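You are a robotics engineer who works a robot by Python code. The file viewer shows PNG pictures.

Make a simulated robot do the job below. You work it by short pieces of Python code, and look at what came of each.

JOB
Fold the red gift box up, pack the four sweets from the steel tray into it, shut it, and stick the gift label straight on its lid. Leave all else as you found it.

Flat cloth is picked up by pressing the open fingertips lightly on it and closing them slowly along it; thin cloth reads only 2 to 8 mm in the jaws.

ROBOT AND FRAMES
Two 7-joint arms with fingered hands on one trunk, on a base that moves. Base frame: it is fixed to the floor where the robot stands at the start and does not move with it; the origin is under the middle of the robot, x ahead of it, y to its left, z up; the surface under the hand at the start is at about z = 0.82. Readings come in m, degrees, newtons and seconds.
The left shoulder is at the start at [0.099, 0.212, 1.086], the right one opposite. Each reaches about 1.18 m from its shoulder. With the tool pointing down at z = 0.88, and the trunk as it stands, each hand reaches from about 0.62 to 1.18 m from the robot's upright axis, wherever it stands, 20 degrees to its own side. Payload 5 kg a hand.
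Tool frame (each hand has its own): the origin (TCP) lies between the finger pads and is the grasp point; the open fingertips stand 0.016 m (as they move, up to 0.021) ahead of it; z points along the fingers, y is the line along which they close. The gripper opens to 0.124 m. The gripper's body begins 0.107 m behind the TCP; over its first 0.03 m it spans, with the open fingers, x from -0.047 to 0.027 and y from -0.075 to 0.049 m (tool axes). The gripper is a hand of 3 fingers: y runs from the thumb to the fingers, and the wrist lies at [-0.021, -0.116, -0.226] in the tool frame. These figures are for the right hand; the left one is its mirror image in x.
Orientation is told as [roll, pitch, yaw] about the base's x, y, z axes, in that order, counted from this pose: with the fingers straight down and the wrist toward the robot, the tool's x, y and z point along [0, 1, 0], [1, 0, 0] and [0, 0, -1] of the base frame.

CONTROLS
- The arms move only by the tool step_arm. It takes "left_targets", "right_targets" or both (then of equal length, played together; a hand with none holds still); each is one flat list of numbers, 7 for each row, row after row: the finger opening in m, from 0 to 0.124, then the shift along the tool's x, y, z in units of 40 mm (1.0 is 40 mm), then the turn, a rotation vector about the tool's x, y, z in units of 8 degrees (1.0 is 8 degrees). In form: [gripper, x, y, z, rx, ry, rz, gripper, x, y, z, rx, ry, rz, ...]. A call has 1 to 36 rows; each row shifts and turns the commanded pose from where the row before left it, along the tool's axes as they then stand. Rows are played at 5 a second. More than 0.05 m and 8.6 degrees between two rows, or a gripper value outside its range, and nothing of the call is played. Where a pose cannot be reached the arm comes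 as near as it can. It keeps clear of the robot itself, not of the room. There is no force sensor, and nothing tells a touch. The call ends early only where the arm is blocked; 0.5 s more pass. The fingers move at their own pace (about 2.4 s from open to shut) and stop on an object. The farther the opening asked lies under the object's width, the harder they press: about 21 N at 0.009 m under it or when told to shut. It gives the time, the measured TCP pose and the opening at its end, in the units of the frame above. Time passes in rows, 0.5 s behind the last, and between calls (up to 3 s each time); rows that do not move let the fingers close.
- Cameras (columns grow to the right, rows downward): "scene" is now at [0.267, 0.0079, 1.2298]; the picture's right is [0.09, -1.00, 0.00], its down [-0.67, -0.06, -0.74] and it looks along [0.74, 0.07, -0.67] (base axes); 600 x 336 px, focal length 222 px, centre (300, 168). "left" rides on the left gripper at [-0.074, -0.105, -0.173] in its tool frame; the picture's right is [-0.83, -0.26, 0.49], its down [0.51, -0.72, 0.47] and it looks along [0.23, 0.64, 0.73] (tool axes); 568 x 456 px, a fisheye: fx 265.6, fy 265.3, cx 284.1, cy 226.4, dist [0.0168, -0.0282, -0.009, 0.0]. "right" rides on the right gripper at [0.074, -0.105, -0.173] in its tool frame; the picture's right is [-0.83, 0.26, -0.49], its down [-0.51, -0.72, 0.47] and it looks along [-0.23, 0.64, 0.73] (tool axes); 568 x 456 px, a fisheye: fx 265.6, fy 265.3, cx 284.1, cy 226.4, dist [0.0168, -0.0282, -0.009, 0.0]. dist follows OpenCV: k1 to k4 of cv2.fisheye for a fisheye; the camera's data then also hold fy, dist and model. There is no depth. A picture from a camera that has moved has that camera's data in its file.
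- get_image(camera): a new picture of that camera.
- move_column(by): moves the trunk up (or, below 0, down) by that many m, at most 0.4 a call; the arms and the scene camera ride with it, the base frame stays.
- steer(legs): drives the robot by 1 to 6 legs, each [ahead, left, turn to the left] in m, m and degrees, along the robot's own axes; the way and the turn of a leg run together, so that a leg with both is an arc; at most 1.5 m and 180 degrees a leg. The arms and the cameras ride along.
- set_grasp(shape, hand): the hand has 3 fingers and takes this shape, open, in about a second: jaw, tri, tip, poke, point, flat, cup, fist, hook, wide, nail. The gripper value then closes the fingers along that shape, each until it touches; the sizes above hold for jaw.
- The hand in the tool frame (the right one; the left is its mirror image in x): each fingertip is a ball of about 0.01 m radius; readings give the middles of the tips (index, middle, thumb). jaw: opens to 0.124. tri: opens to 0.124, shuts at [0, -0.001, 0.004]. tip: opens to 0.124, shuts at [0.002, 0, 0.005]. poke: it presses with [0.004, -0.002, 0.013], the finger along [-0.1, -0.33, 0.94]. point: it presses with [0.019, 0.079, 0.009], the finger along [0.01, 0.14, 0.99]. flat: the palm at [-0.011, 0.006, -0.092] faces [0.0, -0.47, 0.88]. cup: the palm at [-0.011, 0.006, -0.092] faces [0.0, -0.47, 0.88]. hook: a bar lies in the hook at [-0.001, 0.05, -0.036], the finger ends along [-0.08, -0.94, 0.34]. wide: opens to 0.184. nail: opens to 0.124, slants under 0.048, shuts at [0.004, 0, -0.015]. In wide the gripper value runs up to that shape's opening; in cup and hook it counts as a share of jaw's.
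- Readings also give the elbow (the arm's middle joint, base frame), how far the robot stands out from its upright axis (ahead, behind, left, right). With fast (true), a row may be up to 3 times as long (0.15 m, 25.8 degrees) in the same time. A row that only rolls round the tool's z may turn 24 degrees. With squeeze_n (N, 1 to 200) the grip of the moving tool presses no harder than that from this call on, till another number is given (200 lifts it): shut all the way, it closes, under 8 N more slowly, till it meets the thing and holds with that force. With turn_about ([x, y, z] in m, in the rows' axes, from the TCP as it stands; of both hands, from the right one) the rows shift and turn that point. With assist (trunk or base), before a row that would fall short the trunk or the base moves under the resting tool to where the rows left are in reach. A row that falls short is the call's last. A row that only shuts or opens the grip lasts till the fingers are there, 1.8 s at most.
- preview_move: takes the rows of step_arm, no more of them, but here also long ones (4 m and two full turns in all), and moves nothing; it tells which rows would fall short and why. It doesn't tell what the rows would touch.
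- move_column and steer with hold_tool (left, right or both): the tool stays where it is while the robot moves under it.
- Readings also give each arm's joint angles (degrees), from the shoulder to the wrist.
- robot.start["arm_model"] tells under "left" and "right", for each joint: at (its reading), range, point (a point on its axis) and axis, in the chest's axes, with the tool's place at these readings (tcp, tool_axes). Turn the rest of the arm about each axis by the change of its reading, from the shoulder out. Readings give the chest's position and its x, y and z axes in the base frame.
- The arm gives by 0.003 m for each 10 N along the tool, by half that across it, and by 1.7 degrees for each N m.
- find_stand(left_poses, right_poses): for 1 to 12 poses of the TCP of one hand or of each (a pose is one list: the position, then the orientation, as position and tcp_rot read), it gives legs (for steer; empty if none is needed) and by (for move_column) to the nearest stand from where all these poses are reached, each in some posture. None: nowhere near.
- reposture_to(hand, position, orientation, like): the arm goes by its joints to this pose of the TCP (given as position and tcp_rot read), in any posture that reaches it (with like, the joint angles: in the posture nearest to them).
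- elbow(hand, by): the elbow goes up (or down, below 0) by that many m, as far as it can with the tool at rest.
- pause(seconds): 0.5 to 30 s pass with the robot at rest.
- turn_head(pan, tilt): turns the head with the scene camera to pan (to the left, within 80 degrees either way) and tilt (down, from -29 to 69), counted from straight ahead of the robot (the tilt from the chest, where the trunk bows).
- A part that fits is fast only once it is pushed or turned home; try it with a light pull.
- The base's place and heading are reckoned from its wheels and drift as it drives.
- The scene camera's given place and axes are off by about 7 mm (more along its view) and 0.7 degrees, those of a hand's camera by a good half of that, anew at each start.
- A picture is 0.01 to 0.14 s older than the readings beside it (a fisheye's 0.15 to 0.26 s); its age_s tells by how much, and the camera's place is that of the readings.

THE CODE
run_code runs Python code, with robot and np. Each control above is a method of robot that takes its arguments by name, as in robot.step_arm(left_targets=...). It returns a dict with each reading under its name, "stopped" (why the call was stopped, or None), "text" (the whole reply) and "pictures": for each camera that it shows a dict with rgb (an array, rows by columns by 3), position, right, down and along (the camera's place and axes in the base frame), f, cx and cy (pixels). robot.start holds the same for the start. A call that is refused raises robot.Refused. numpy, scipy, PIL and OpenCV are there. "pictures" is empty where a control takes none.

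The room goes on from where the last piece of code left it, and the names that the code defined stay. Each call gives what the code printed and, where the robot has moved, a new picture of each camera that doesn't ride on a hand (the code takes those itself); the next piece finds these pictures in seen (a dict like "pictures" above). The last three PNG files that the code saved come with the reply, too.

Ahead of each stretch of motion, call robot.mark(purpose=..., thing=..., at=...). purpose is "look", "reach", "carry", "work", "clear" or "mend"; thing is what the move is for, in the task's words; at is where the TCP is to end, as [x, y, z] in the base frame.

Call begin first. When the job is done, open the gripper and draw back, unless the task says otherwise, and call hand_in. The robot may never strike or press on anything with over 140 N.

Request:
begin()

```text
The code runs in /workdir/runs/start0.
time: 0.0
left_position: [0.661, 0.4727, 1.0075]
left_tcp_rot: [0.0, 0.0, 0.0]
left_width: 0.1234
left_shape: jaw
left_fingertips: [[-0.0094, 0.0717, 0.0033], [0.0157, 0.0714, 0.0048], [0.0005, -0.0716, 0.0019]]
left_joint angles: [72.4, 56.0, 4.8, 116.2, 60.1, -107.2, 19.9]
left_elbow: [0.283, 0.6104, 0.893]
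right_position: [0.6544, -0.1294, 1.0612]
right_tcp_rot: [0.0, 0.0, 0.0]
right_width: 0.1236
right_shape: jaw
right_fingertips: [[0.0089, 0.0707, 0.0039], [-0.0148, 0.0723, 0.0048], [0.0006, -0.0723, 0.0025]]
right_joint angles: [113.1, 40.2, -44.9, 125.4, 62.6, -115.2, 63.9]
right_elbow: [0.4773, -0.5004, 1.025]
trunk travel left (down, up): [-0.275, 0.288]
robot x, y, heading: [0.0027, 0.0013, 0.0]
stands out: [0.757, 0.297, 0.703, 0.594]
chest position: [0.0828, -0.0011, 1.0974]
chest axes: [[0.8074, 0.0, -0.59], [0.0, 1.0, 0.0], [0.59, 0.0, 0.8074]]
head pan, tilt: [5.1, 42.2]
at 0 s; pictures: scene
```

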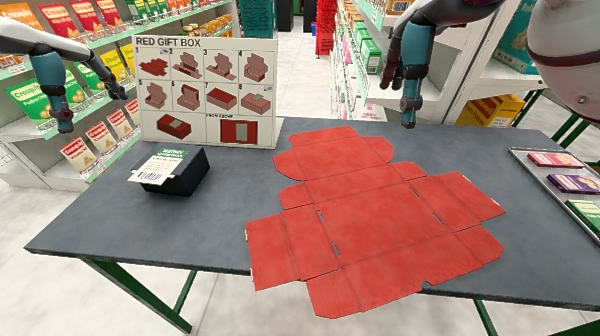

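```python
import numpy as np, cv2, json
from PIL import Image
print(robot.start.keys())
print(robot.start['text'] if 'text' in robot.start else '')
print(robot.start['arm_model'])
def save(img,name,scale=1,crop=None):
    a=img
    if crop is not None:
        x0,y0,x1,y1=crop; a=a[y0:y1,x0:x1]
    if scale!=1: a=cv2.resize(a,None,fx=scale,fy=scale,interpolation=cv2.INTER_CUBIC)
    Image.fromarray(a).save(name)
S0=robot.get_image(camera='scene')['pictures']['scene']
L0=robot.get_image(camera='left')['pictures']['left']
R0=robot.get_image(camera='right')['pictures']['right']
print({k:v for k,v in S0.items() if k!='rgb'})
print({k:v for k,v in L0.items() if k!='rgb'})
save(S0['rgb'],'s0.png',3)
save(L0['rgb'],'l0.png',2)
save(R0['rgb'],'r0.png',2)
```

```text
dict_keys(['stopped', 'text', 'time', 'left_position', 'left_tcp_rot', 'left_width', 'left_shape', 'left_fingertips', 'left_joint angles', 'left_elbow', 'right_position', 'right_tcp_rot', 'right_width', 'right_shape', 'right_fingertips', 'right_joint angles', 'right_elbow', 'trunk travel left (down, up)', 'robot x, y, heading', 'stands out', 'chest position', 'chest axes', 'head pan, tilt', 'pictures', 'arm_model'])
time: 0.0
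left_position: [0.661, 0.4727, 1.0075]
left_tcp_rot: [0.0, 0.0, 0.0]
left_width: 0.1234
left_shape: jaw
left_fingertips: [[-0.0094, 0.0717, 0.0033], [0.0157, 0.0714, 0.0048], [0.0005, -0.0716, 0.0019]]
left_joint angles: [72.4, 56.0, 4.8, 116.2, 60.1, -107.2, 19.9]
left_elbow: [0.283, 0.6104, 0.893]
right_position: [0.6544, -0.1294, 1.0612]
right_tcp_rot: [0.0, 0.0, 0.0]
right_width: 0.1236
right_shape: jaw
right_fingertips: [[0.0089, 0.0707, 0.0039], [-0.0148, 0.0723, 0.0048], [0.0006, -0.0723, 0.0025]]
right_joint angles: [113.1, 40.2, -44.9, 125.4, 62.6, -115.2, 63.9]
right_elbow: [0.4773, -0.5004, 1.025]
trunk travel left (down, up): [-0.275, 0.288]
robot x, y, heading: [0.0027, 0.0013, 0.0]
stands out: [0.757, 0.297, 0.703, 0.594]
chest position: [0.0828, -0.0011, 1.0974]
chest axes: [[0.8074, 0.0, -0.59], [0.0, 1.0, 0.0], [0.59, 0.0, 0.8074]]
head pan, tilt: [5.1, 42.2]
{'left': {'at': [72.38, 56.03, 4.76, 116.19, 60.06, -107.25, 19.88], 'range': [[-66.0, 170.0], [-23.0, 147.0], [-147.0, 147.0], [2.0, 144.0], [-164.0, 164.0], [-115.0, 115.0], [-172.0, 172.0]], 'point': [[0.02, 0.1279, 0.0], [0.02, 0.2117, 0.0], [0.0964, 0.3307, -0.0243], [0.2833, 0.6101, -0.0461], [0.3009, 0.5917, 0.0975], [0.2939, 0.4943, 0.3815], [0.3465, 0.4943, 0.3655]], 'axis': [[0.0, -1.0, 0.0], [0.3026, 0.0, 0.9531], [-0.5326, -0.8293, 0.1691], [0.8128, -0.5569, -0.1711], [0.0233, 0.3244, -0.9456], [-0.0988, -0.9405, -0.3251], [-0.957, 0.0002, 0.2901]], 'slides': [False, False, False, False, False, False, False], 'tcp': [0.5204, 0.4729, 0.2676], 'tool_axes': [[0.0002, 1.0, -0.0003], [0.8076, 0.0, 0.5897], [0.5897, -0.0003, -0.8076]]}, 'right': {'at': [113.05, 40.21, -44.87, 125.36, 62.59, -115.17, 63.94], 'range': [[-66.0, 170.0], [-23.0, 147.0], [-147.0, 147.0], [2.0, 144.0], [-164.0, 164.0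], [-115.0, 115.0], [-172.0, 172.0]], 'point': [[0.02, -0.128, 0.0], [0.02, -0.2117, 0.0], [0.1208, -0.3044, 0.0429], [0.3612, -0.5013, 0.1729], [0.3436, -0.3941, 0.2701], [0.2562, -0.15, 0.4215], [0.3088, -0.15, 0.4056]], 'axis': [[0.0, -1.0, 0.0], [0.3915, 0.0, -0.9202], [0.7027, -0.6456, 0.299], [-0.6973, -0.5412, 0.47], [-0.2912, 0.813, 0.5042], [0.2605, -0.4398, 0.8595], [0.957, -0.0003, -0.2902]], 'slides': [False, False, False, False, False, False, False], 'tcp': [0.4827, -0.1287, 0.3077], 'tool_axes': [[0.0005, 1.0, 0.0005], [0.8077, -0.0006, 0.5896], [0.5896, 0.0001, -0.8077]]}}
{'position': array([0.267 , 0.0079, 1.2298]), 'right': array([ 0.0885, -0.9961,  0.    ]), 'down': array([-0.6694, -0.0595, -0.7405]), 'along': array([ 0.7376,  0.0655, -0.6721]), 'f': 222.3, 'cx': 300.0, 'cy': 168.0, 'age_s': 0.041}
{'position': array([0.5569, 0.3997, 1.1809]), 'right': array([-0.2618, -0.831 , -0.4907]), 'down': array([-0.723 ,  0.5057, -0.4707]), 'along': array([ 0.6394,  0.2315, -0.7332]), 'f': 265.6, 'cx': 284.1, 'cy': 226.4, 'fy': 265.3, 'dist': array([ 0.0168, -0.0282, -0.009 ,  0.    ]), 'model': 'fisheye', 'age_s': 0.179}
at 0 s; pictures: s0.png, l0.png, r0.png
```

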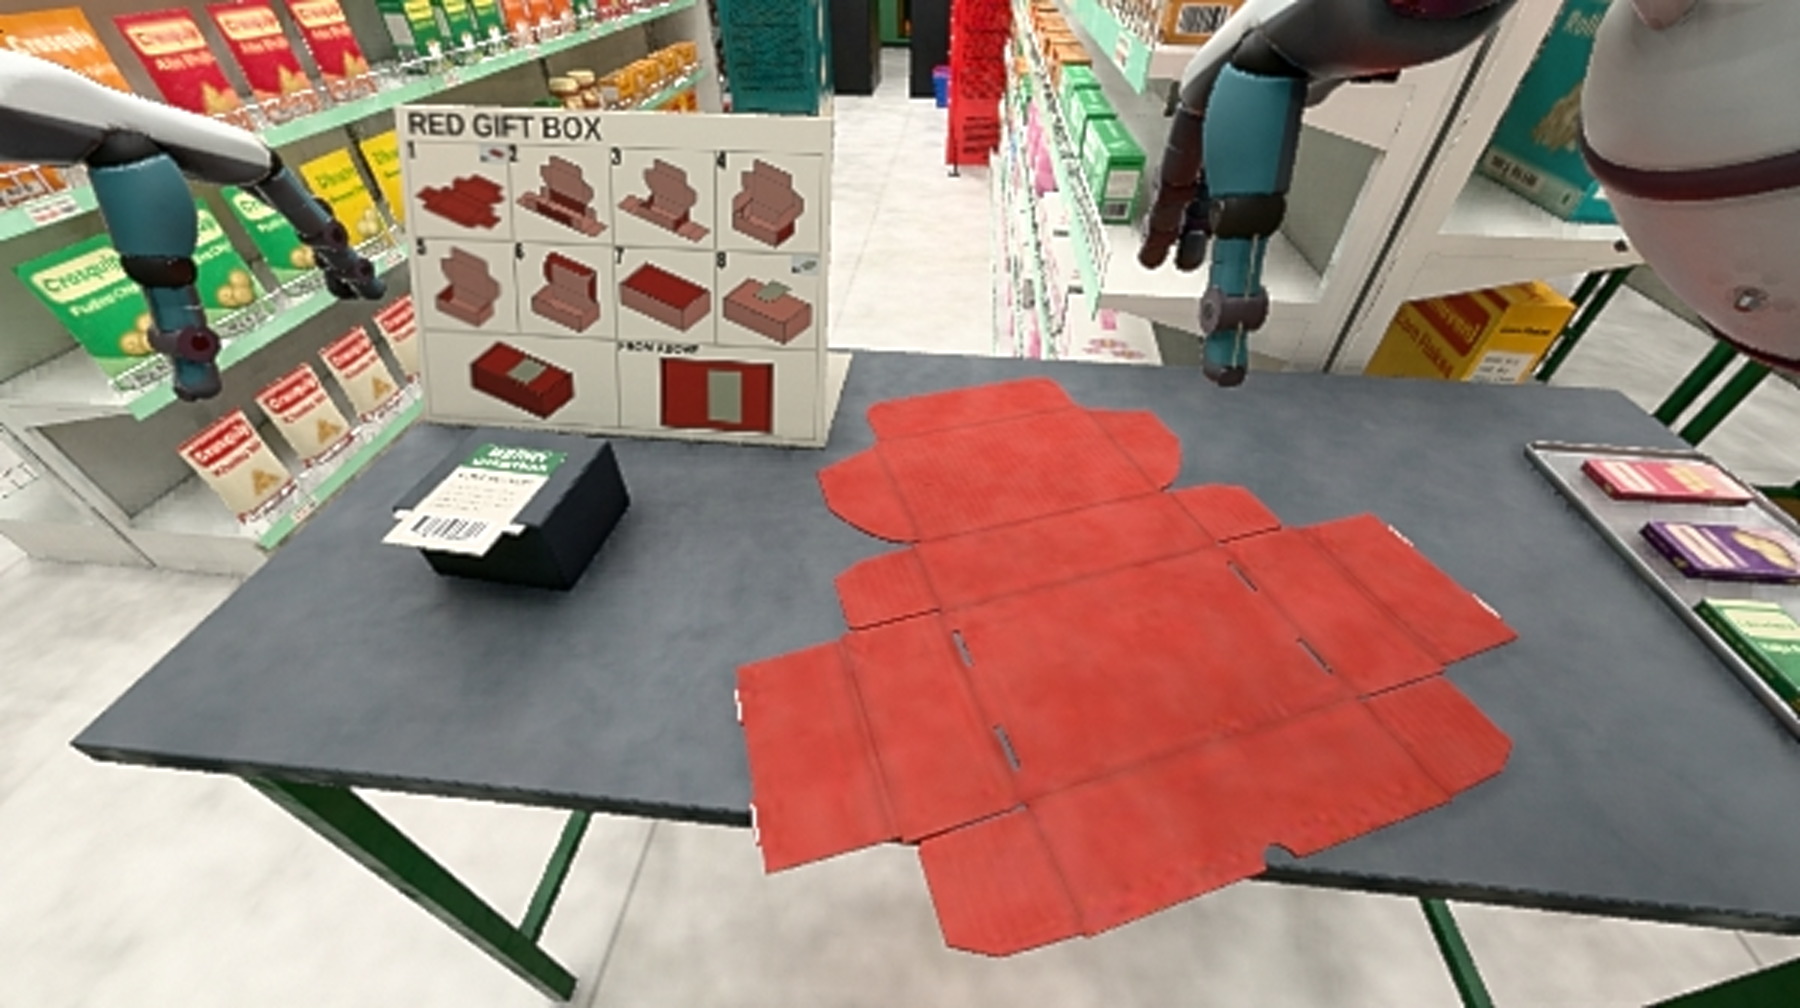

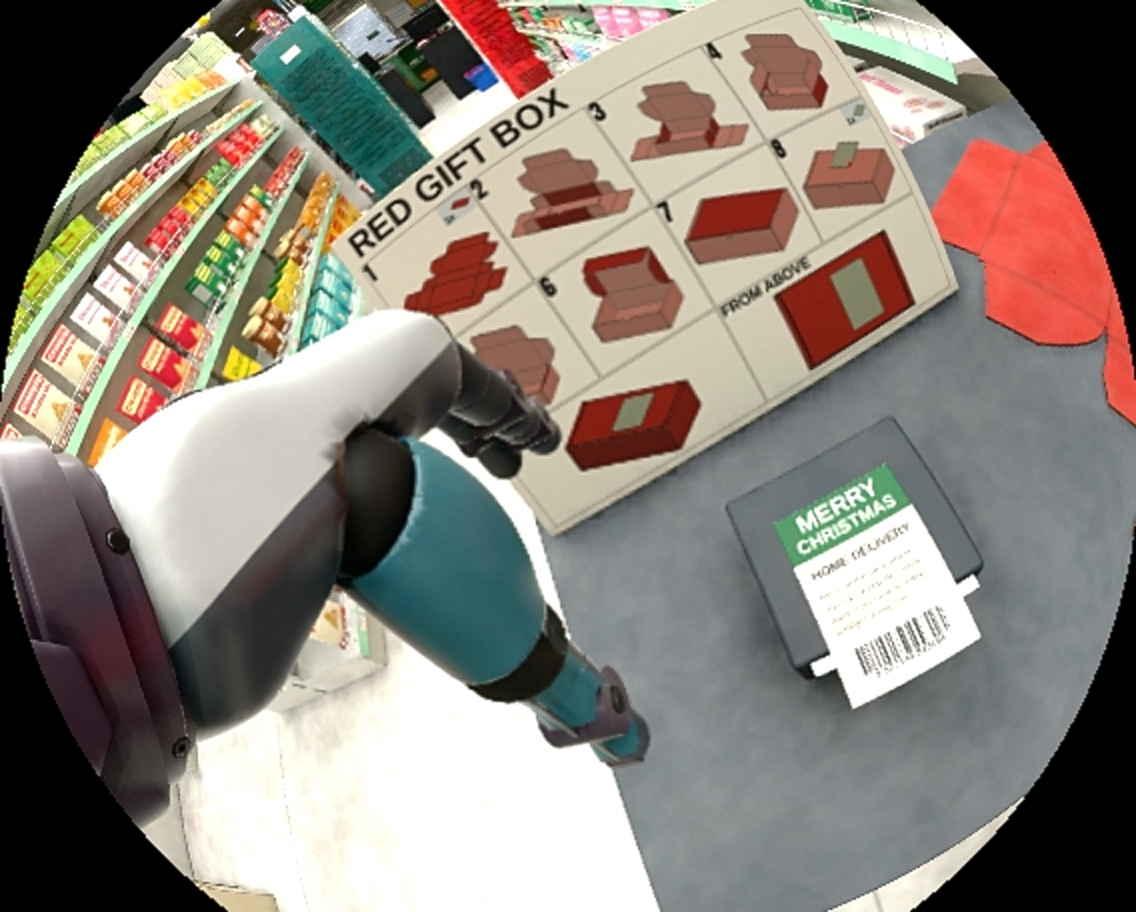

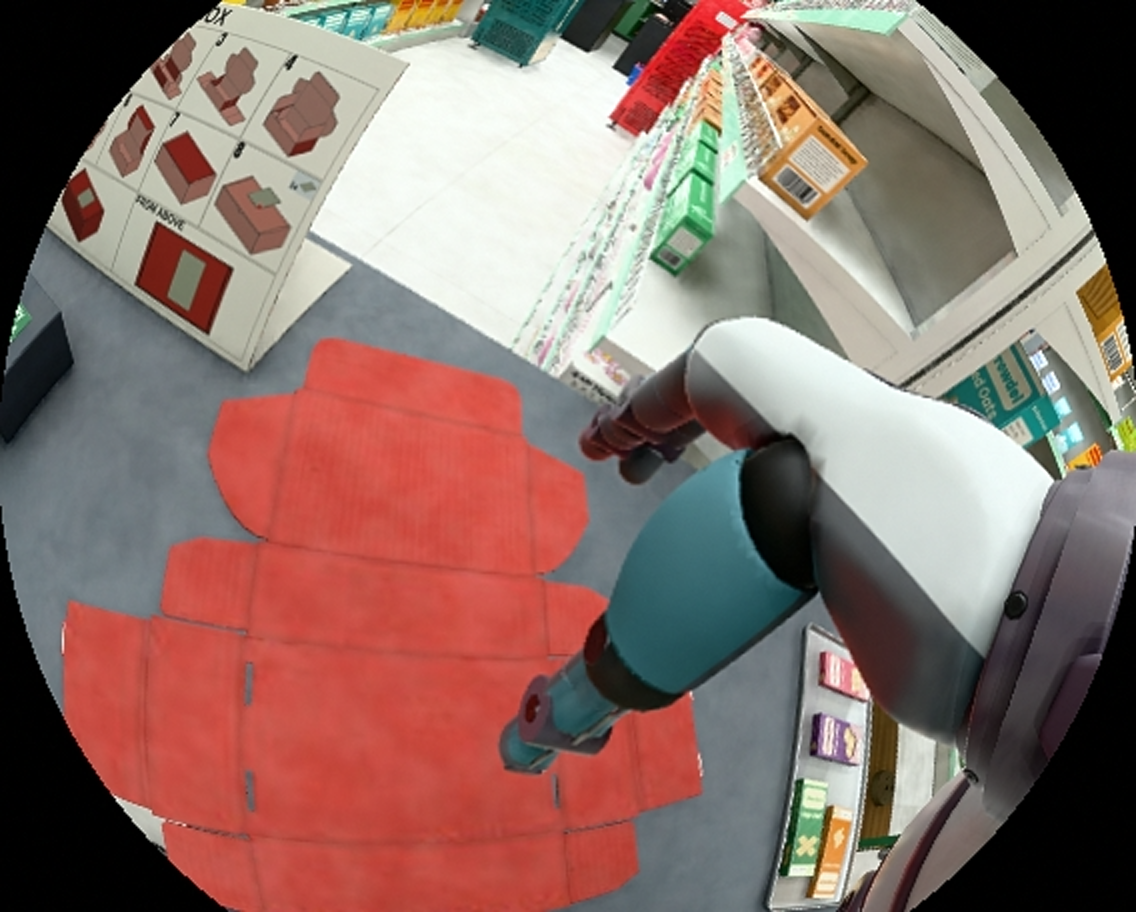

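```python
def cam_R(c): return np.array([c['right'],c['down'],c['along']])
def project(c,P):
    P=np.asarray(P,float); sh=P.shape[:-1]
    Q=(P.reshape(-1,3)-c['position'])@cam_R(c).T
    if c.get('model')=='fisheye':
        r=np.hypot(Q[:,0],Q[:,1]); th=np.arctan2(r,Q[:,2]); k=c['dist']
        td=th*(1+k[0]*th**2+k[1]*th**4+k[2]*th**6+k[3]*th**8)
        s=td/np.maximum(r,1e-9)
        u=c['f']*Q[:,0]*s+c['cx']; v=c['fy']*Q[:,1]*s+c['cy']
        bad=th>1.3
        u[bad]=-1e4; v[bad]=-1e4
    else:
        u=c['f']*Q[:,0]/Q[:,2]+c['cx']; v=c['f']*Q[:,1]/Q[:,2]+c['cy']
        bad=Q[:,2]<0.01; u[bad]=-1e4; v[bad]=-1e4
    return np.stack([u,v],-1).reshape(sh+(2,))
def ray(c,u,v):
    if c.get('model')=='fisheye':
        x=(u-c['cx'])/c['f']; y=(v-c['cy'])/c['fy']; td=np.hypot(x,y); th=td; k=c['dist']
        for i in range(20):
            f=th*(1+k[0]*th**2+k[1]*th**4+k[2]*th**6)-td
            th-=f/(1+3*k[0]*th**2+5*k[1]*th**4+7*k[2]*th**6)
        d=np.array([x/max(td,1e-9)*np.sin(th),y/max(td,1e-9)*np.sin(th),np.cos(th)])
    else:
        d=np.array([(u-c['cx'])/c['f'],(v-c['cy'])/c['f'],1.]); d/=np.linalg.norm(d)
    return cam_R(c).T@d
def onz(c,u,v,z):
    d=ray(c,u,v); t=(z-c['position'][2])/d[2]; return c['position']+t*d
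def tri(*obs):
    A=np.zeros((3,3)); b=np.zeros(3)
    for c,u,v in obs:
        d=ray(c,u,v); M=np.eye(3)-np.outer(d,d); A+=M; b+=M@c['position']
    P=np.linalg.solve(A,b)
    err=[np.linalg.norm(np.cross(ray(c,u,v),P-c['position'])) for c,u,v in obs]
    return P,np.round(err,4)
def planeview(c,O,ex,ey,w,h,res):
    # picture columns along ex, rows along ey from O
    xs=np.arange(int(w/res))*res; ys=np.arange(int(h/res))*res
    X,Y=np.meshgrid(xs,ys)
    P=np.asarray(O)+X[...,None]*np.asarray(ex)+Y[...,None]*np.asarray(ey)
    uv=project(c,P).astype(np.float32)
    return cv2.remap(c['rgb'],uv[...,0],uv[...,1],cv2.INTER_CUBIC)
def topview(c,z,x0=0.3,x1=1.05,y0=-0.65,y1=0.6,res=0.001,grid=0.05):
    im=planeview(c,[x1,y1,z],[0,-1,0],[-1,0,0],y1-y0,x1-x0,res).copy()
    if grid:
        ov=im.copy()
        for x in np.arange(np.ceil(x0/grid)*grid,x1,grid):
            r=int(round((x1-x)/res)); cv2.line(ov,(0,r),(im.shape[1],r),(255,255,0),1); cv2.putText(im,'%.2f'%x,(2,r-2),0,0.4,(255,255,0),1);cv2.putText(ov,'%.2f'%x,(2,r-2),0,0.4,(255,255,0),1)
        for y in np.arange(np.ceil(y0/grid)*grid,y1,grid):
            q=int(round((y1-y)/res)); cv2.line(ov,(q,0),(q,im.shape[0]),(255,255,0),1); cv2.putText(im,'%.2f'%y,(q+2,12),0,0.4,(255,255,0),1);cv2.putText(ov,'%.2f'%y,(q+2,12),0,0.4,(255,255,0),1)
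        im=cv2.addWeighted(im,0.75,ov,0.25,0)
    return im
def pin(c,u,v,f=600,w=1000,h=800,up=np.array([0,0,1.])):
    a=ray(c,u,v); r=np.cross(a,up); r/=np.linalg.norm(r); d=np.cross(a,r)
    X,Y=np.meshgrid((np.arange(w)-w/2)/f,(np.arange(h)-h/2)/f)
    P=c['position']+a+X[...,None]*r+Y[...,None]*d
    uv=project(c,P).astype(np.float32)
    return cv2.remap(c['rgb'],uv[...,0],uv[...,1],cv2.INTER_CUBIC)
# correspondences
print(tri((S0,1228/3,562/3),(R0,548/2,700/2)))
print('slot L near end',tri((S0,1018/3,770/3),(R0,251/2,810/2)))
print('slot L far end',tri((S0,955/3,632/3),(R0,249/2,663/2)))
print('left flap far corner',tri((S0,738/3,667/3),(R0,69/2,602/2)))
print('right flap near corner',tri((S0,1517/3,636/3),(R0,703/2,795/2)))
print('card corner',tri((S0,826/3,446/3),(R0,248/2,371/2),(L0,958/2,290/2)))
print('card corner',tri((S0,426/3,420/3),(L0,554/2,535/2)))
print('card corner TR',tri((S0,833/3,116/3),(R0,408/2,64/2)))
print('card corner TL',tri((S0,396/3,105/3),(L0,331/2,238/2)))
save(topview(S0,0.82),'t0.png'); save(topview(R0,0.82),'t1.png')
save(pin(L0,330,120,f=1100,w=1500,h=1200),'card.png')
```

```text
(array([ 0.65853747, -0.23244335,  0.83219627]), array([0.0075, 0.0075]))
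slot L near end (array([ 0.47660323, -0.05450074,  0.81116273]), array([0.0043, 0.0043]))
slot L far end (array([ 0.58199139, -0.01007715,  0.81227435]), array([0.0037, 0.0037]))
left flap far corner (array([0.5312047 , 0.14412472, 0.81868518]), array([0.0048, 0.0048]))
right flap near corner (array([ 0.62245361, -0.44574519,  0.80785349]), array([0.0045, 0.0045]))
card corner (array([0.79902176, 0.12913087, 0.81764199]), array([0.0016, 0.0023, 0.0011]))
card corner (array([0.79215337, 0.54723699, 0.82997291]), array([0.0007, 0.0007]))
card corner TR (array([0.94252221, 0.12781822, 1.08264011]), array([0.0017, 0.0017]))
card corner TL (array([0.94446265, 0.54749864, 1.08618529]), array([0.0012, 0.0012]))
at 0 s; pictures: t0.png, t1.png, card.png
```

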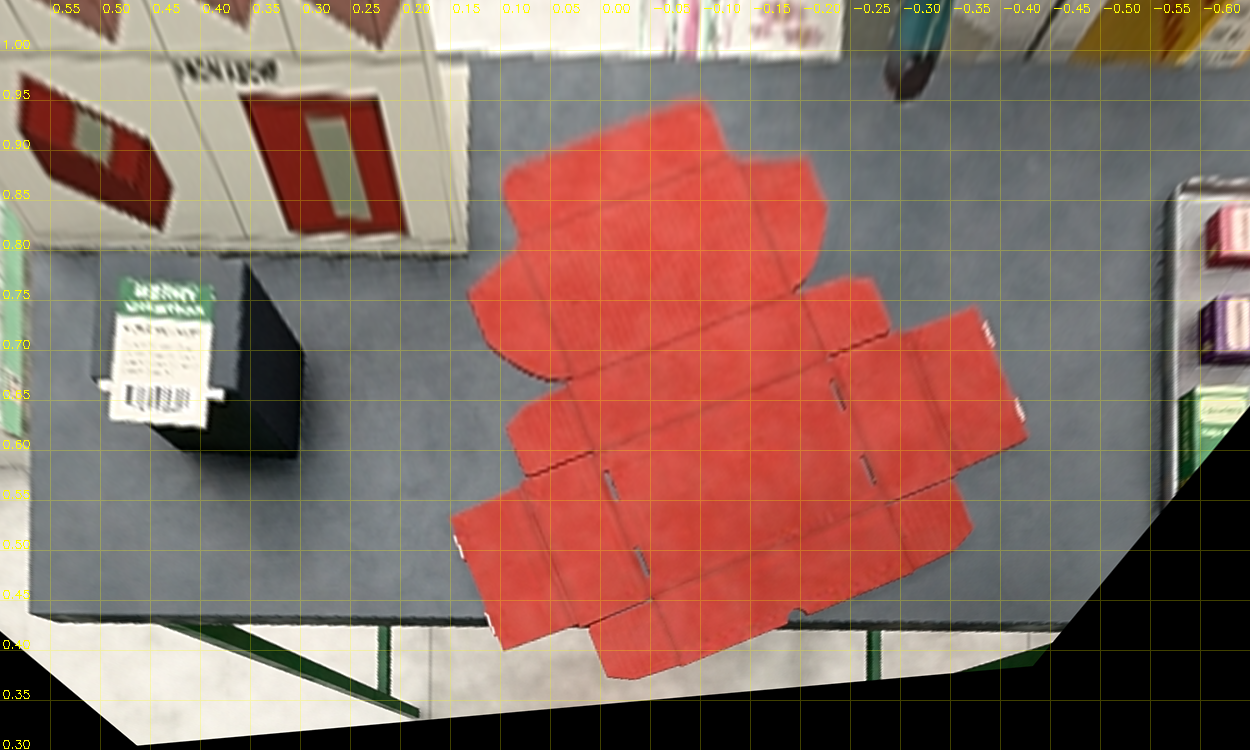

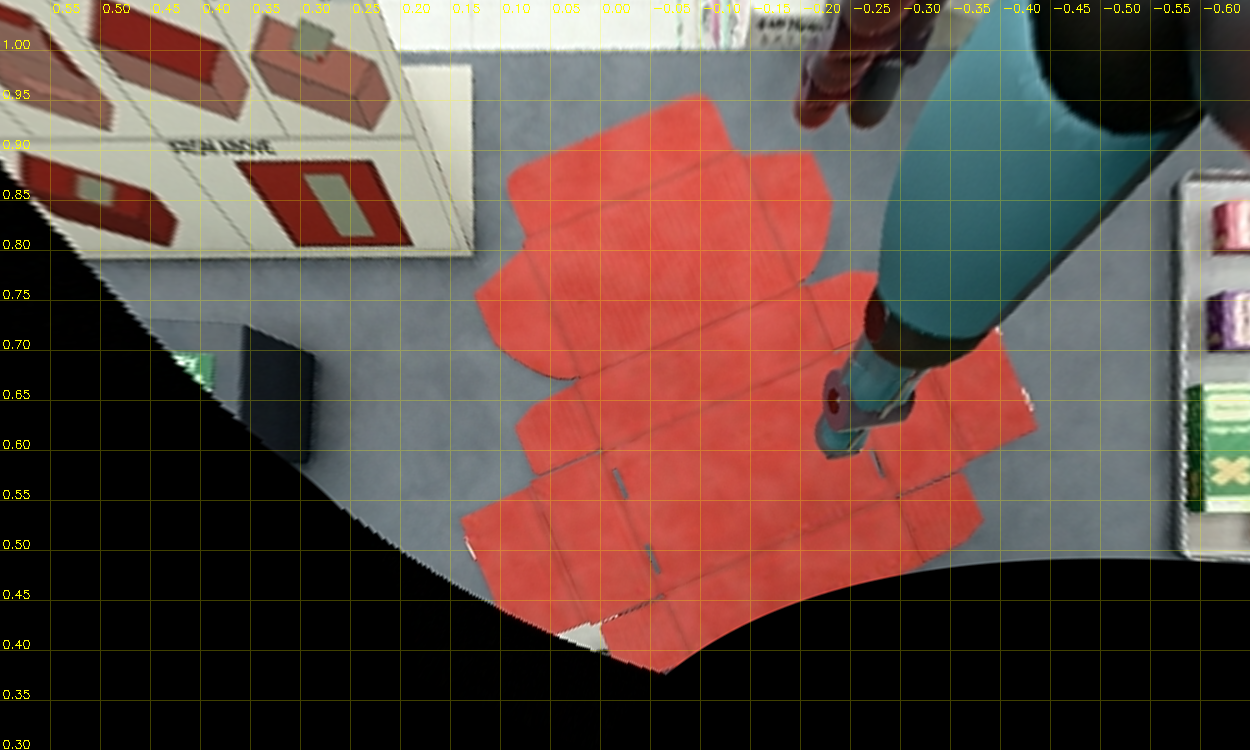

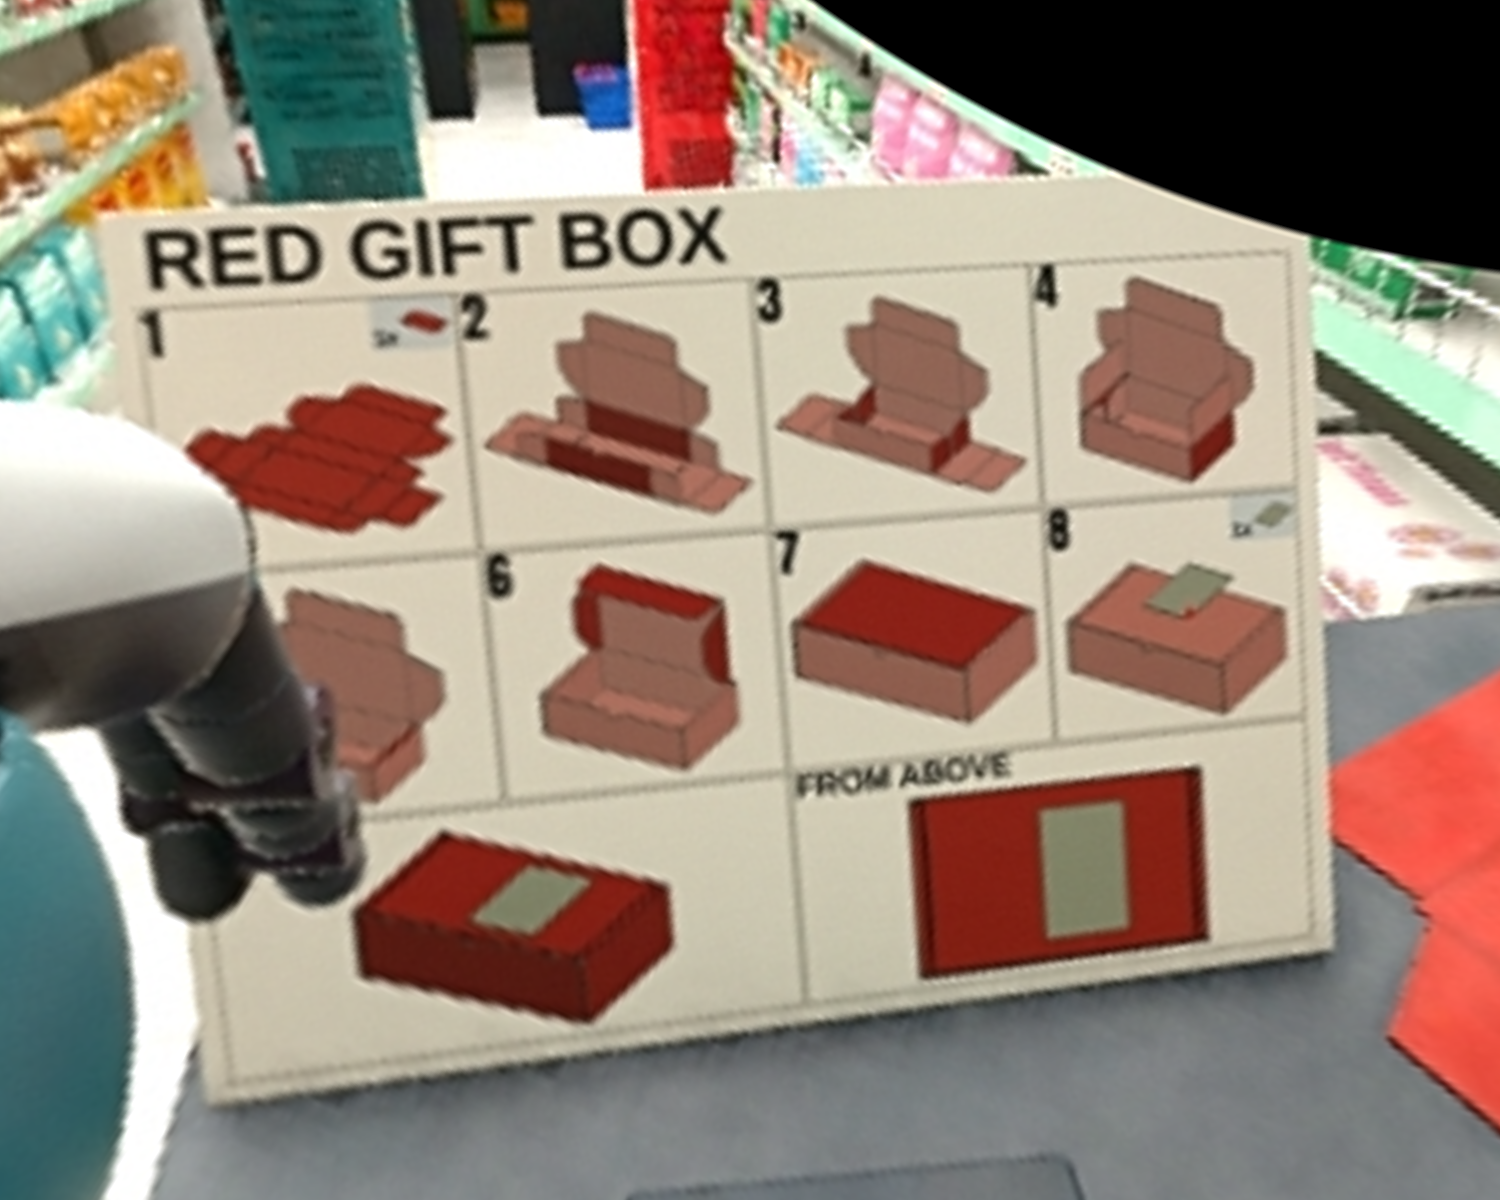

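```python
import time
def grab(cam,n=4):
    ims=[robot.get_image(camera=cam)['pictures'][cam] for i in range(n)]
    c=dict(ims[-1]); c['rgb']=np.clip(np.mean([i['rgb'].astype(float) for i in ims],0)+0.5,0,255).astype(np.uint8); c['cam']=cam
    return c
t=time.time()
S0=grab('scene',6); R0=grab('right',6); L0=grab('left',6)
print(time.time()-t)
def boxview(c,ctr,yaw,z,u0=-0.31,u1=0.31,v0=-0.18,v1=0.40,res=0.0005,grid=0.02,enh=True):
    ev=np.array([np.cos(yaw),np.sin(yaw),0]); eu=np.array([np.sin(yaw),-np.cos(yaw),0])
    O=np.array([ctr[0],ctr[1],z])+u0*eu+v1*ev
    im=planeview(c,O,eu,-ev,u1-u0,v1-v0,res).copy()
    if enh:
        g=im[...,0].astype(float); g=(g-cv2.GaussianBlur(g,(0,0),12))*4+150
        im=np.clip(0.5*im+0.5*g[...,None],0,255).astype(np.uint8)
    if grid:
        for u in np.arange(np.ceil(u0/grid)*grid,u1,grid):
            q=int(round((u-u0)/res)); cv2.line(im,(q,0),(q,8),(255,255,0),1); cv2.putText(im,'%d'%round(u*1000),(q-12,20),0,0.35,(255,255,0),1)
        for v in np.arange(np.ceil(v0/grid)*grid,v1,grid):
            r=int(round((v1-v)/res)); cv2.line(im,(0,r),(8,r),(255,255,0),1); cv2.putText(im,'%d'%round(v*1000),(10,r+4),0,0.35,(255,255,0),1)
    return im
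save(boxview(S0,[0.573,-0.138],np.radians(22),0.82),'b0.png')
save(boxview(R0,[0.577,-0.146],np.radians(22.5),0.82),'b1.png')
```

```text
7.2933735847473145
at 0 s; pictures: b0.png, b1.png
```

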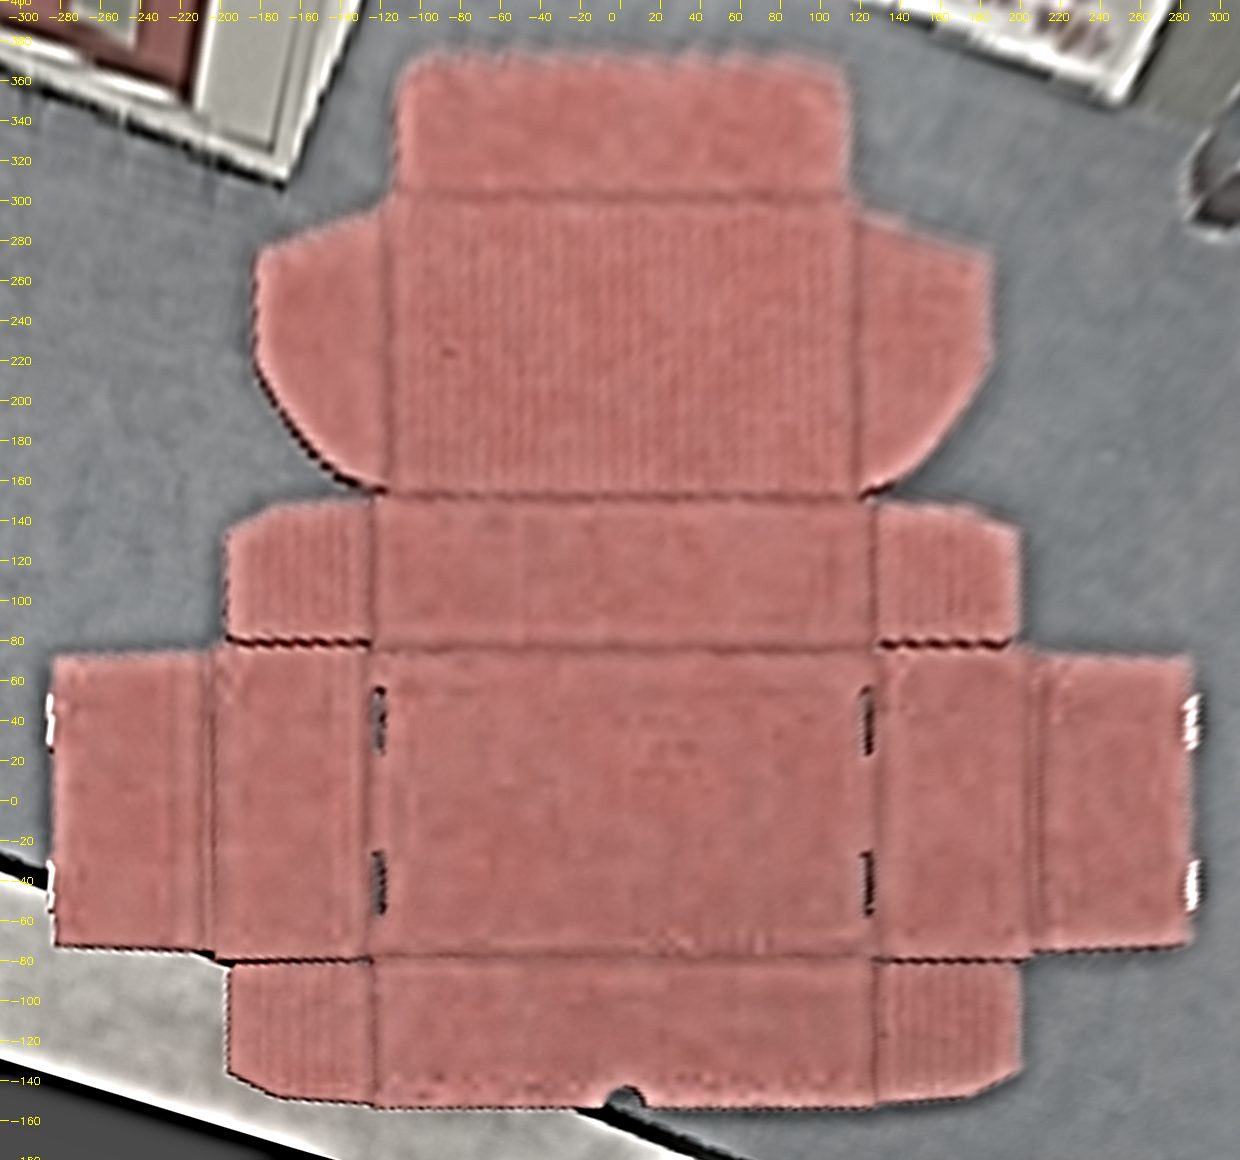

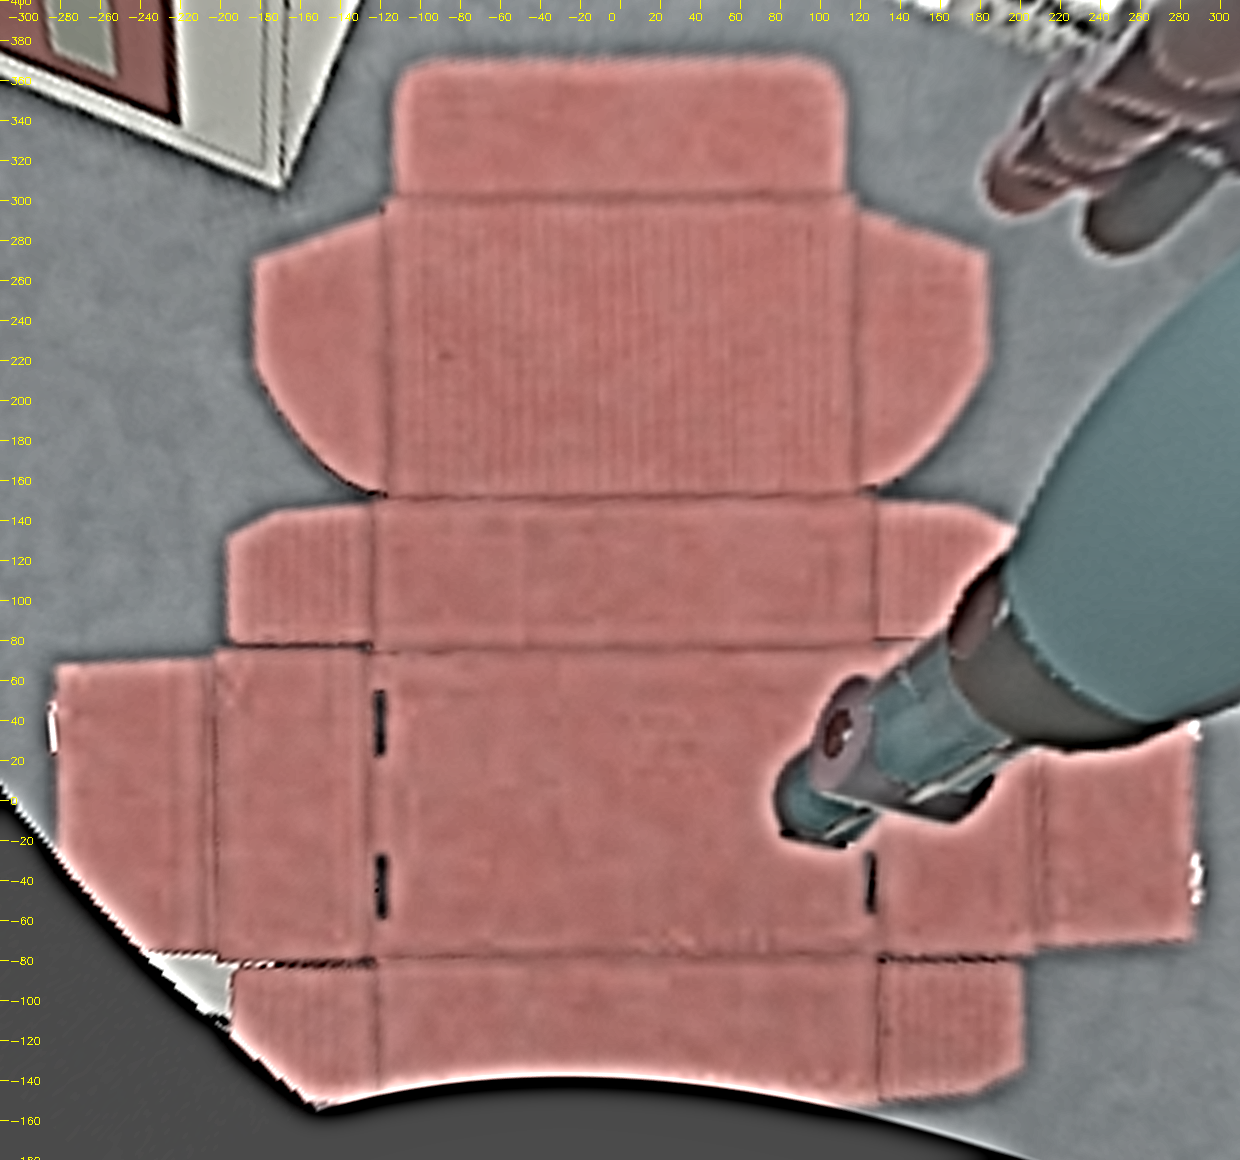

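```python
from scipy.spatial.transform import Rotation as Rot, Slerp
from scipy.optimize import least_squares
AM=robot.start['arm_model']
R_DOWN=np.array([[0,1,0],[1,0,0],[0,0,-1.]]).T   # columns = tool axes
def rpy2R(r): return Rot.from_euler('xyz',r,degrees=True).as_matrix()@R_DOWN
def R2rpy(R): return Rot.from_matrix(R@R_DOWN.T).as_euler('xyz',degrees=True)
def rodr(a,t):
    K=np.array([[0,-a[2],a[1]],[a[2],0,-a[0]],[-a[1],a[0],0]]); return np.eye(3)+np.sin(t)*K+(1-np.cos(t))*K@K
def unit(v): v=np.asarray(v,float); return v/np.linalg.norm(v)
_AM={h:dict(at=np.array(AM[h]['at']),ax=[unit(a) for a in AM[h]['axis']],pt=np.array(AM[h]['point']),tcp=np.array(AM[h]['tcp']),R=Rot.from_matrix(np.array(AM[h]['tool_axes']).T).as_matrix(),rng=np.array(AM[h]['range'])) for h in('left','right')}
def fk(h,q,chest,full=False):
    m=_AM[h]; R=chest[1].copy(); p=chest[0].copy(); pts=[];axs=[]
    for i in range(7):
        pts.append(R@m['pt'][i]+p); axs.append(R@m['ax'][i])
        Ri=rodr(m['ax'][i],np.radians(q[i]-m['at'][i])); p=p+R@(m['pt'][i]-Ri@m['pt'][i]); R=R@Ri
    if full: return R@m['tcp']+p,R@m['R'],np.array(pts),np.array(axs)
    return R@m['tcp']+p,R@m['R']
def chest_of(st): return (np.array(st['chest position']),Rot.from_matrix(np.array(st['chest axes']).T).as_matrix())
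ST=robot.start
ch0=chest_of(ST)
for h in('left','right'):
    p,R,pts,axs=fk(h,ST[h+'_joint angles'],ch0,True); print(p,R2rpy(R)); print(pts.round(3))
def ik(h,p,R,chest,q0,it=80,center=0.02):
    m=_AM[h]; lo,hi=m['rng'][:,0]+2,m['rng'][:,1]-2; q=np.clip(np.array(q0,float),lo,hi); mid=(lo+hi)/2
    for k in range(it):
        pp,RR,pts,axs=fk(h,q,chest,True)
        e=np.r_[p-pp,0.3*Rot.from_matrix(R@RR.T).as_rotvec()]
        J=np.vstack([np.cross(axs,pp-pts).T,0.3*axs.T])
        x=(q-mid)/(hi-mid); g=-center*x**5*3*(k<it-15)
        free=np.ones(7,bool)
        for _ in range(3):
            Jf=J*free; Ji=Jf.T@np.linalg.inv(Jf@Jf.T+1e-4*np.eye(6))
            dq=Ji@e+(np.eye(7)-Ji@Jf)@(g*free)*5
            bad=((q<=lo+1e-6)&(dq<0))|((q>=hi-1e-6)&(dq>0))
            if not (bad&free).any(): break
            free&=~bad
        n=np.abs(dq).max()
        if n>0.25: dq*=0.25/n
        q=np.clip(q+np.degrees(dq),lo,hi)
        if n<1e-4: break
    pp,RR=fk(h,q,chest)
    return q,np.linalg.norm(p-pp),np.degrees(np.linalg.norm(Rot.from_matrix(R@RR.T).as_rotvec()))
def ori(yaw,tilt,roll=0):
    # yaw: heading of tool y (thumb->fingers); tilt: fingers tipped from down toward that heading; roll about heading
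    return Rot.from_euler('z',yaw,degrees=True).as_matrix()@Rot.from_euler('x',roll,degrees=True).as_matrix()@Rot.from_euler('y',-tilt,degrees=True).as_matrix()@R_DOWN
print(ori(0,30).round(2))
for x in (0.55,0.65,0.75,0.85):
  print('x',x)
  for tilt in (-30,0,30,60):
    s=''
    for yaw in (-90,-60,-30,0,30,60,90,120,150):
        q,e,ea=ik('right',np.array([x,-0.1,0.85]),ori(yaw,tilt),ch0,ST['right_joint angles'])
        s+=' %4d:%s'%(yaw,('ok%5d'%q[5]) if e<0.002 and ea<1 else '  --   ')
    print('  tilt',tilt,s)
```

```text
[0.66102702 0.47146295 1.00688544] [-0.09793037 -0.07220571 -0.03072573]
[[0.099 0.127 1.086]
 [0.099 0.211 1.086]
 [0.146 0.33  1.021]
 [0.285 0.609 0.893]
 [0.383 0.591 0.999]
 [0.545 0.493 1.232]
 [0.578 0.493 1.188]]
[ 0.65375627 -0.12969216  1.0612449 ] [-0.07048624 -0.00235266  0.03085878]
[[ 0.099 -0.129  1.086]
 [ 0.099 -0.213  1.086]
 [ 0.206 -0.305  1.061]
 [ 0.477 -0.502  1.024]
 [ 0.52  -0.395  1.113]
 [ 0.538 -0.151  1.287]
 [ 0.571 -0.151  1.243]]
[[ 0.    0.87  0.5 ]
 [ 1.    0.    0.  ]
 [ 0.    0.5  -0.87]]
x 0.55
  tilt -30   -90:  --     -60:ok  -94  -30:ok  -92    0:ok  -89   30:ok  -87   60:ok  -86   90:ok  -86  120:ok  -86  150:ok  -88
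  tilt 0   -90:  --     -60:ok -106  -30:ok -104    0:  --      30:  --      60:ok  -66   90:ok  -69  120:ok  -80  150:ok  -91
  tilt 30   -90:  --     -60:  --     -30:  --       0:  --      30:  --      60:ok  -28   90:ok  -67  120:ok  -85  150:ok -101
  tilt 60   -90:  --     -60:  --     -30:  --       0:  --      30:  --      60:ok   14   90:ok  -76  120:ok  -95  150:ok -112
x 0.65
  tilt -30   -90:ok  -94  -60:ok  -93  -30:ok  -91    0:ok  -89   30:ok  -87   60:ok  -86   90:ok  -86  120:ok  -87  150:ok  -89
  tilt 0   -90:ok -102  -60:ok -105  -30:ok -100    0:ok  -87   30:ok  -72   60:ok  -66   90:ok  -72  120:ok  -84  150:ok  -95
  tilt 30   -90:ok -106  -60:ok -113  -30:ok -113    0:  --      30:ok  -51   60:ok  -35   90:ok  -71  120:ok  -91  150:ok -108
  tilt 60   -90:  --     -60:  --     -30:  --       0:ok  -64   30:ok  -23   60:ok   17   90:ok  -79  120:ok -100  150:  --   
x 0.75
  tilt -30   -90:ok  -94  -60:ok  -92  -30:ok  -90    0:ok  -88   30:ok  -86   60:ok  -86   90:ok  -87  120:ok  -88  150:ok  -90
  tilt 0   -90:ok -105  -60:ok -103  -30:ok  -96    0:ok  -83   30:ok  -70   60:ok  -67   90:ok  -76  120:ok  -89  150:ok -101
  tilt 30   -90:ok -113  -60:ok -113  -30:ok -113    0:ok  -83   30:ok  -47   60:ok  -44   90:ok  -76  120:ok  -97  150:ok -113
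  tilt 60   -90:  --     -60:  --     -30:ok  -73    0:ok  -61   30:ok  -19   60:ok   21   90:ok  -82  120:ok -107  150:  --   
x 0.85
  tilt -30   -90:ok  -94  -60:ok  -92  -30:ok  -90    0:ok  -88   30:ok  -87   60:ok  -87   90:ok  -88  120:ok  -90  150:ok  -92
  tilt 0   -90:ok -106  -60:ok -101  -30:ok  -92    0:ok  -79   30:ok  -68   60:ok  -69   90:ok  -80  120:ok  -94  150:ok -108
  tilt 30   -90:ok -113  -60:ok -113  -30:ok -104    0:ok  -74   30:ok  -44   60:ok  -52   90:ok  -80  120:ok -106  150:  --   
  tilt 60   -90:  --     -60:  --     -30:ok  -72    0:ok  -55   30:ok  -14   60:ok   26   90:ok  -87  120:  --     150:  --
at 0 s; pictures: none, as the robot has not moved
```

```python
save(S0['rgb'],'h0.png',7,(0,0,160,150))
save(S0['rgb'],'h1.png',7,(360,0,520,150))
save(R0['rgb'],'h2.png',4,(230,140,568,420))
```

```text
at 0 s; pictures: h0.png, h1.png, h2.png
```

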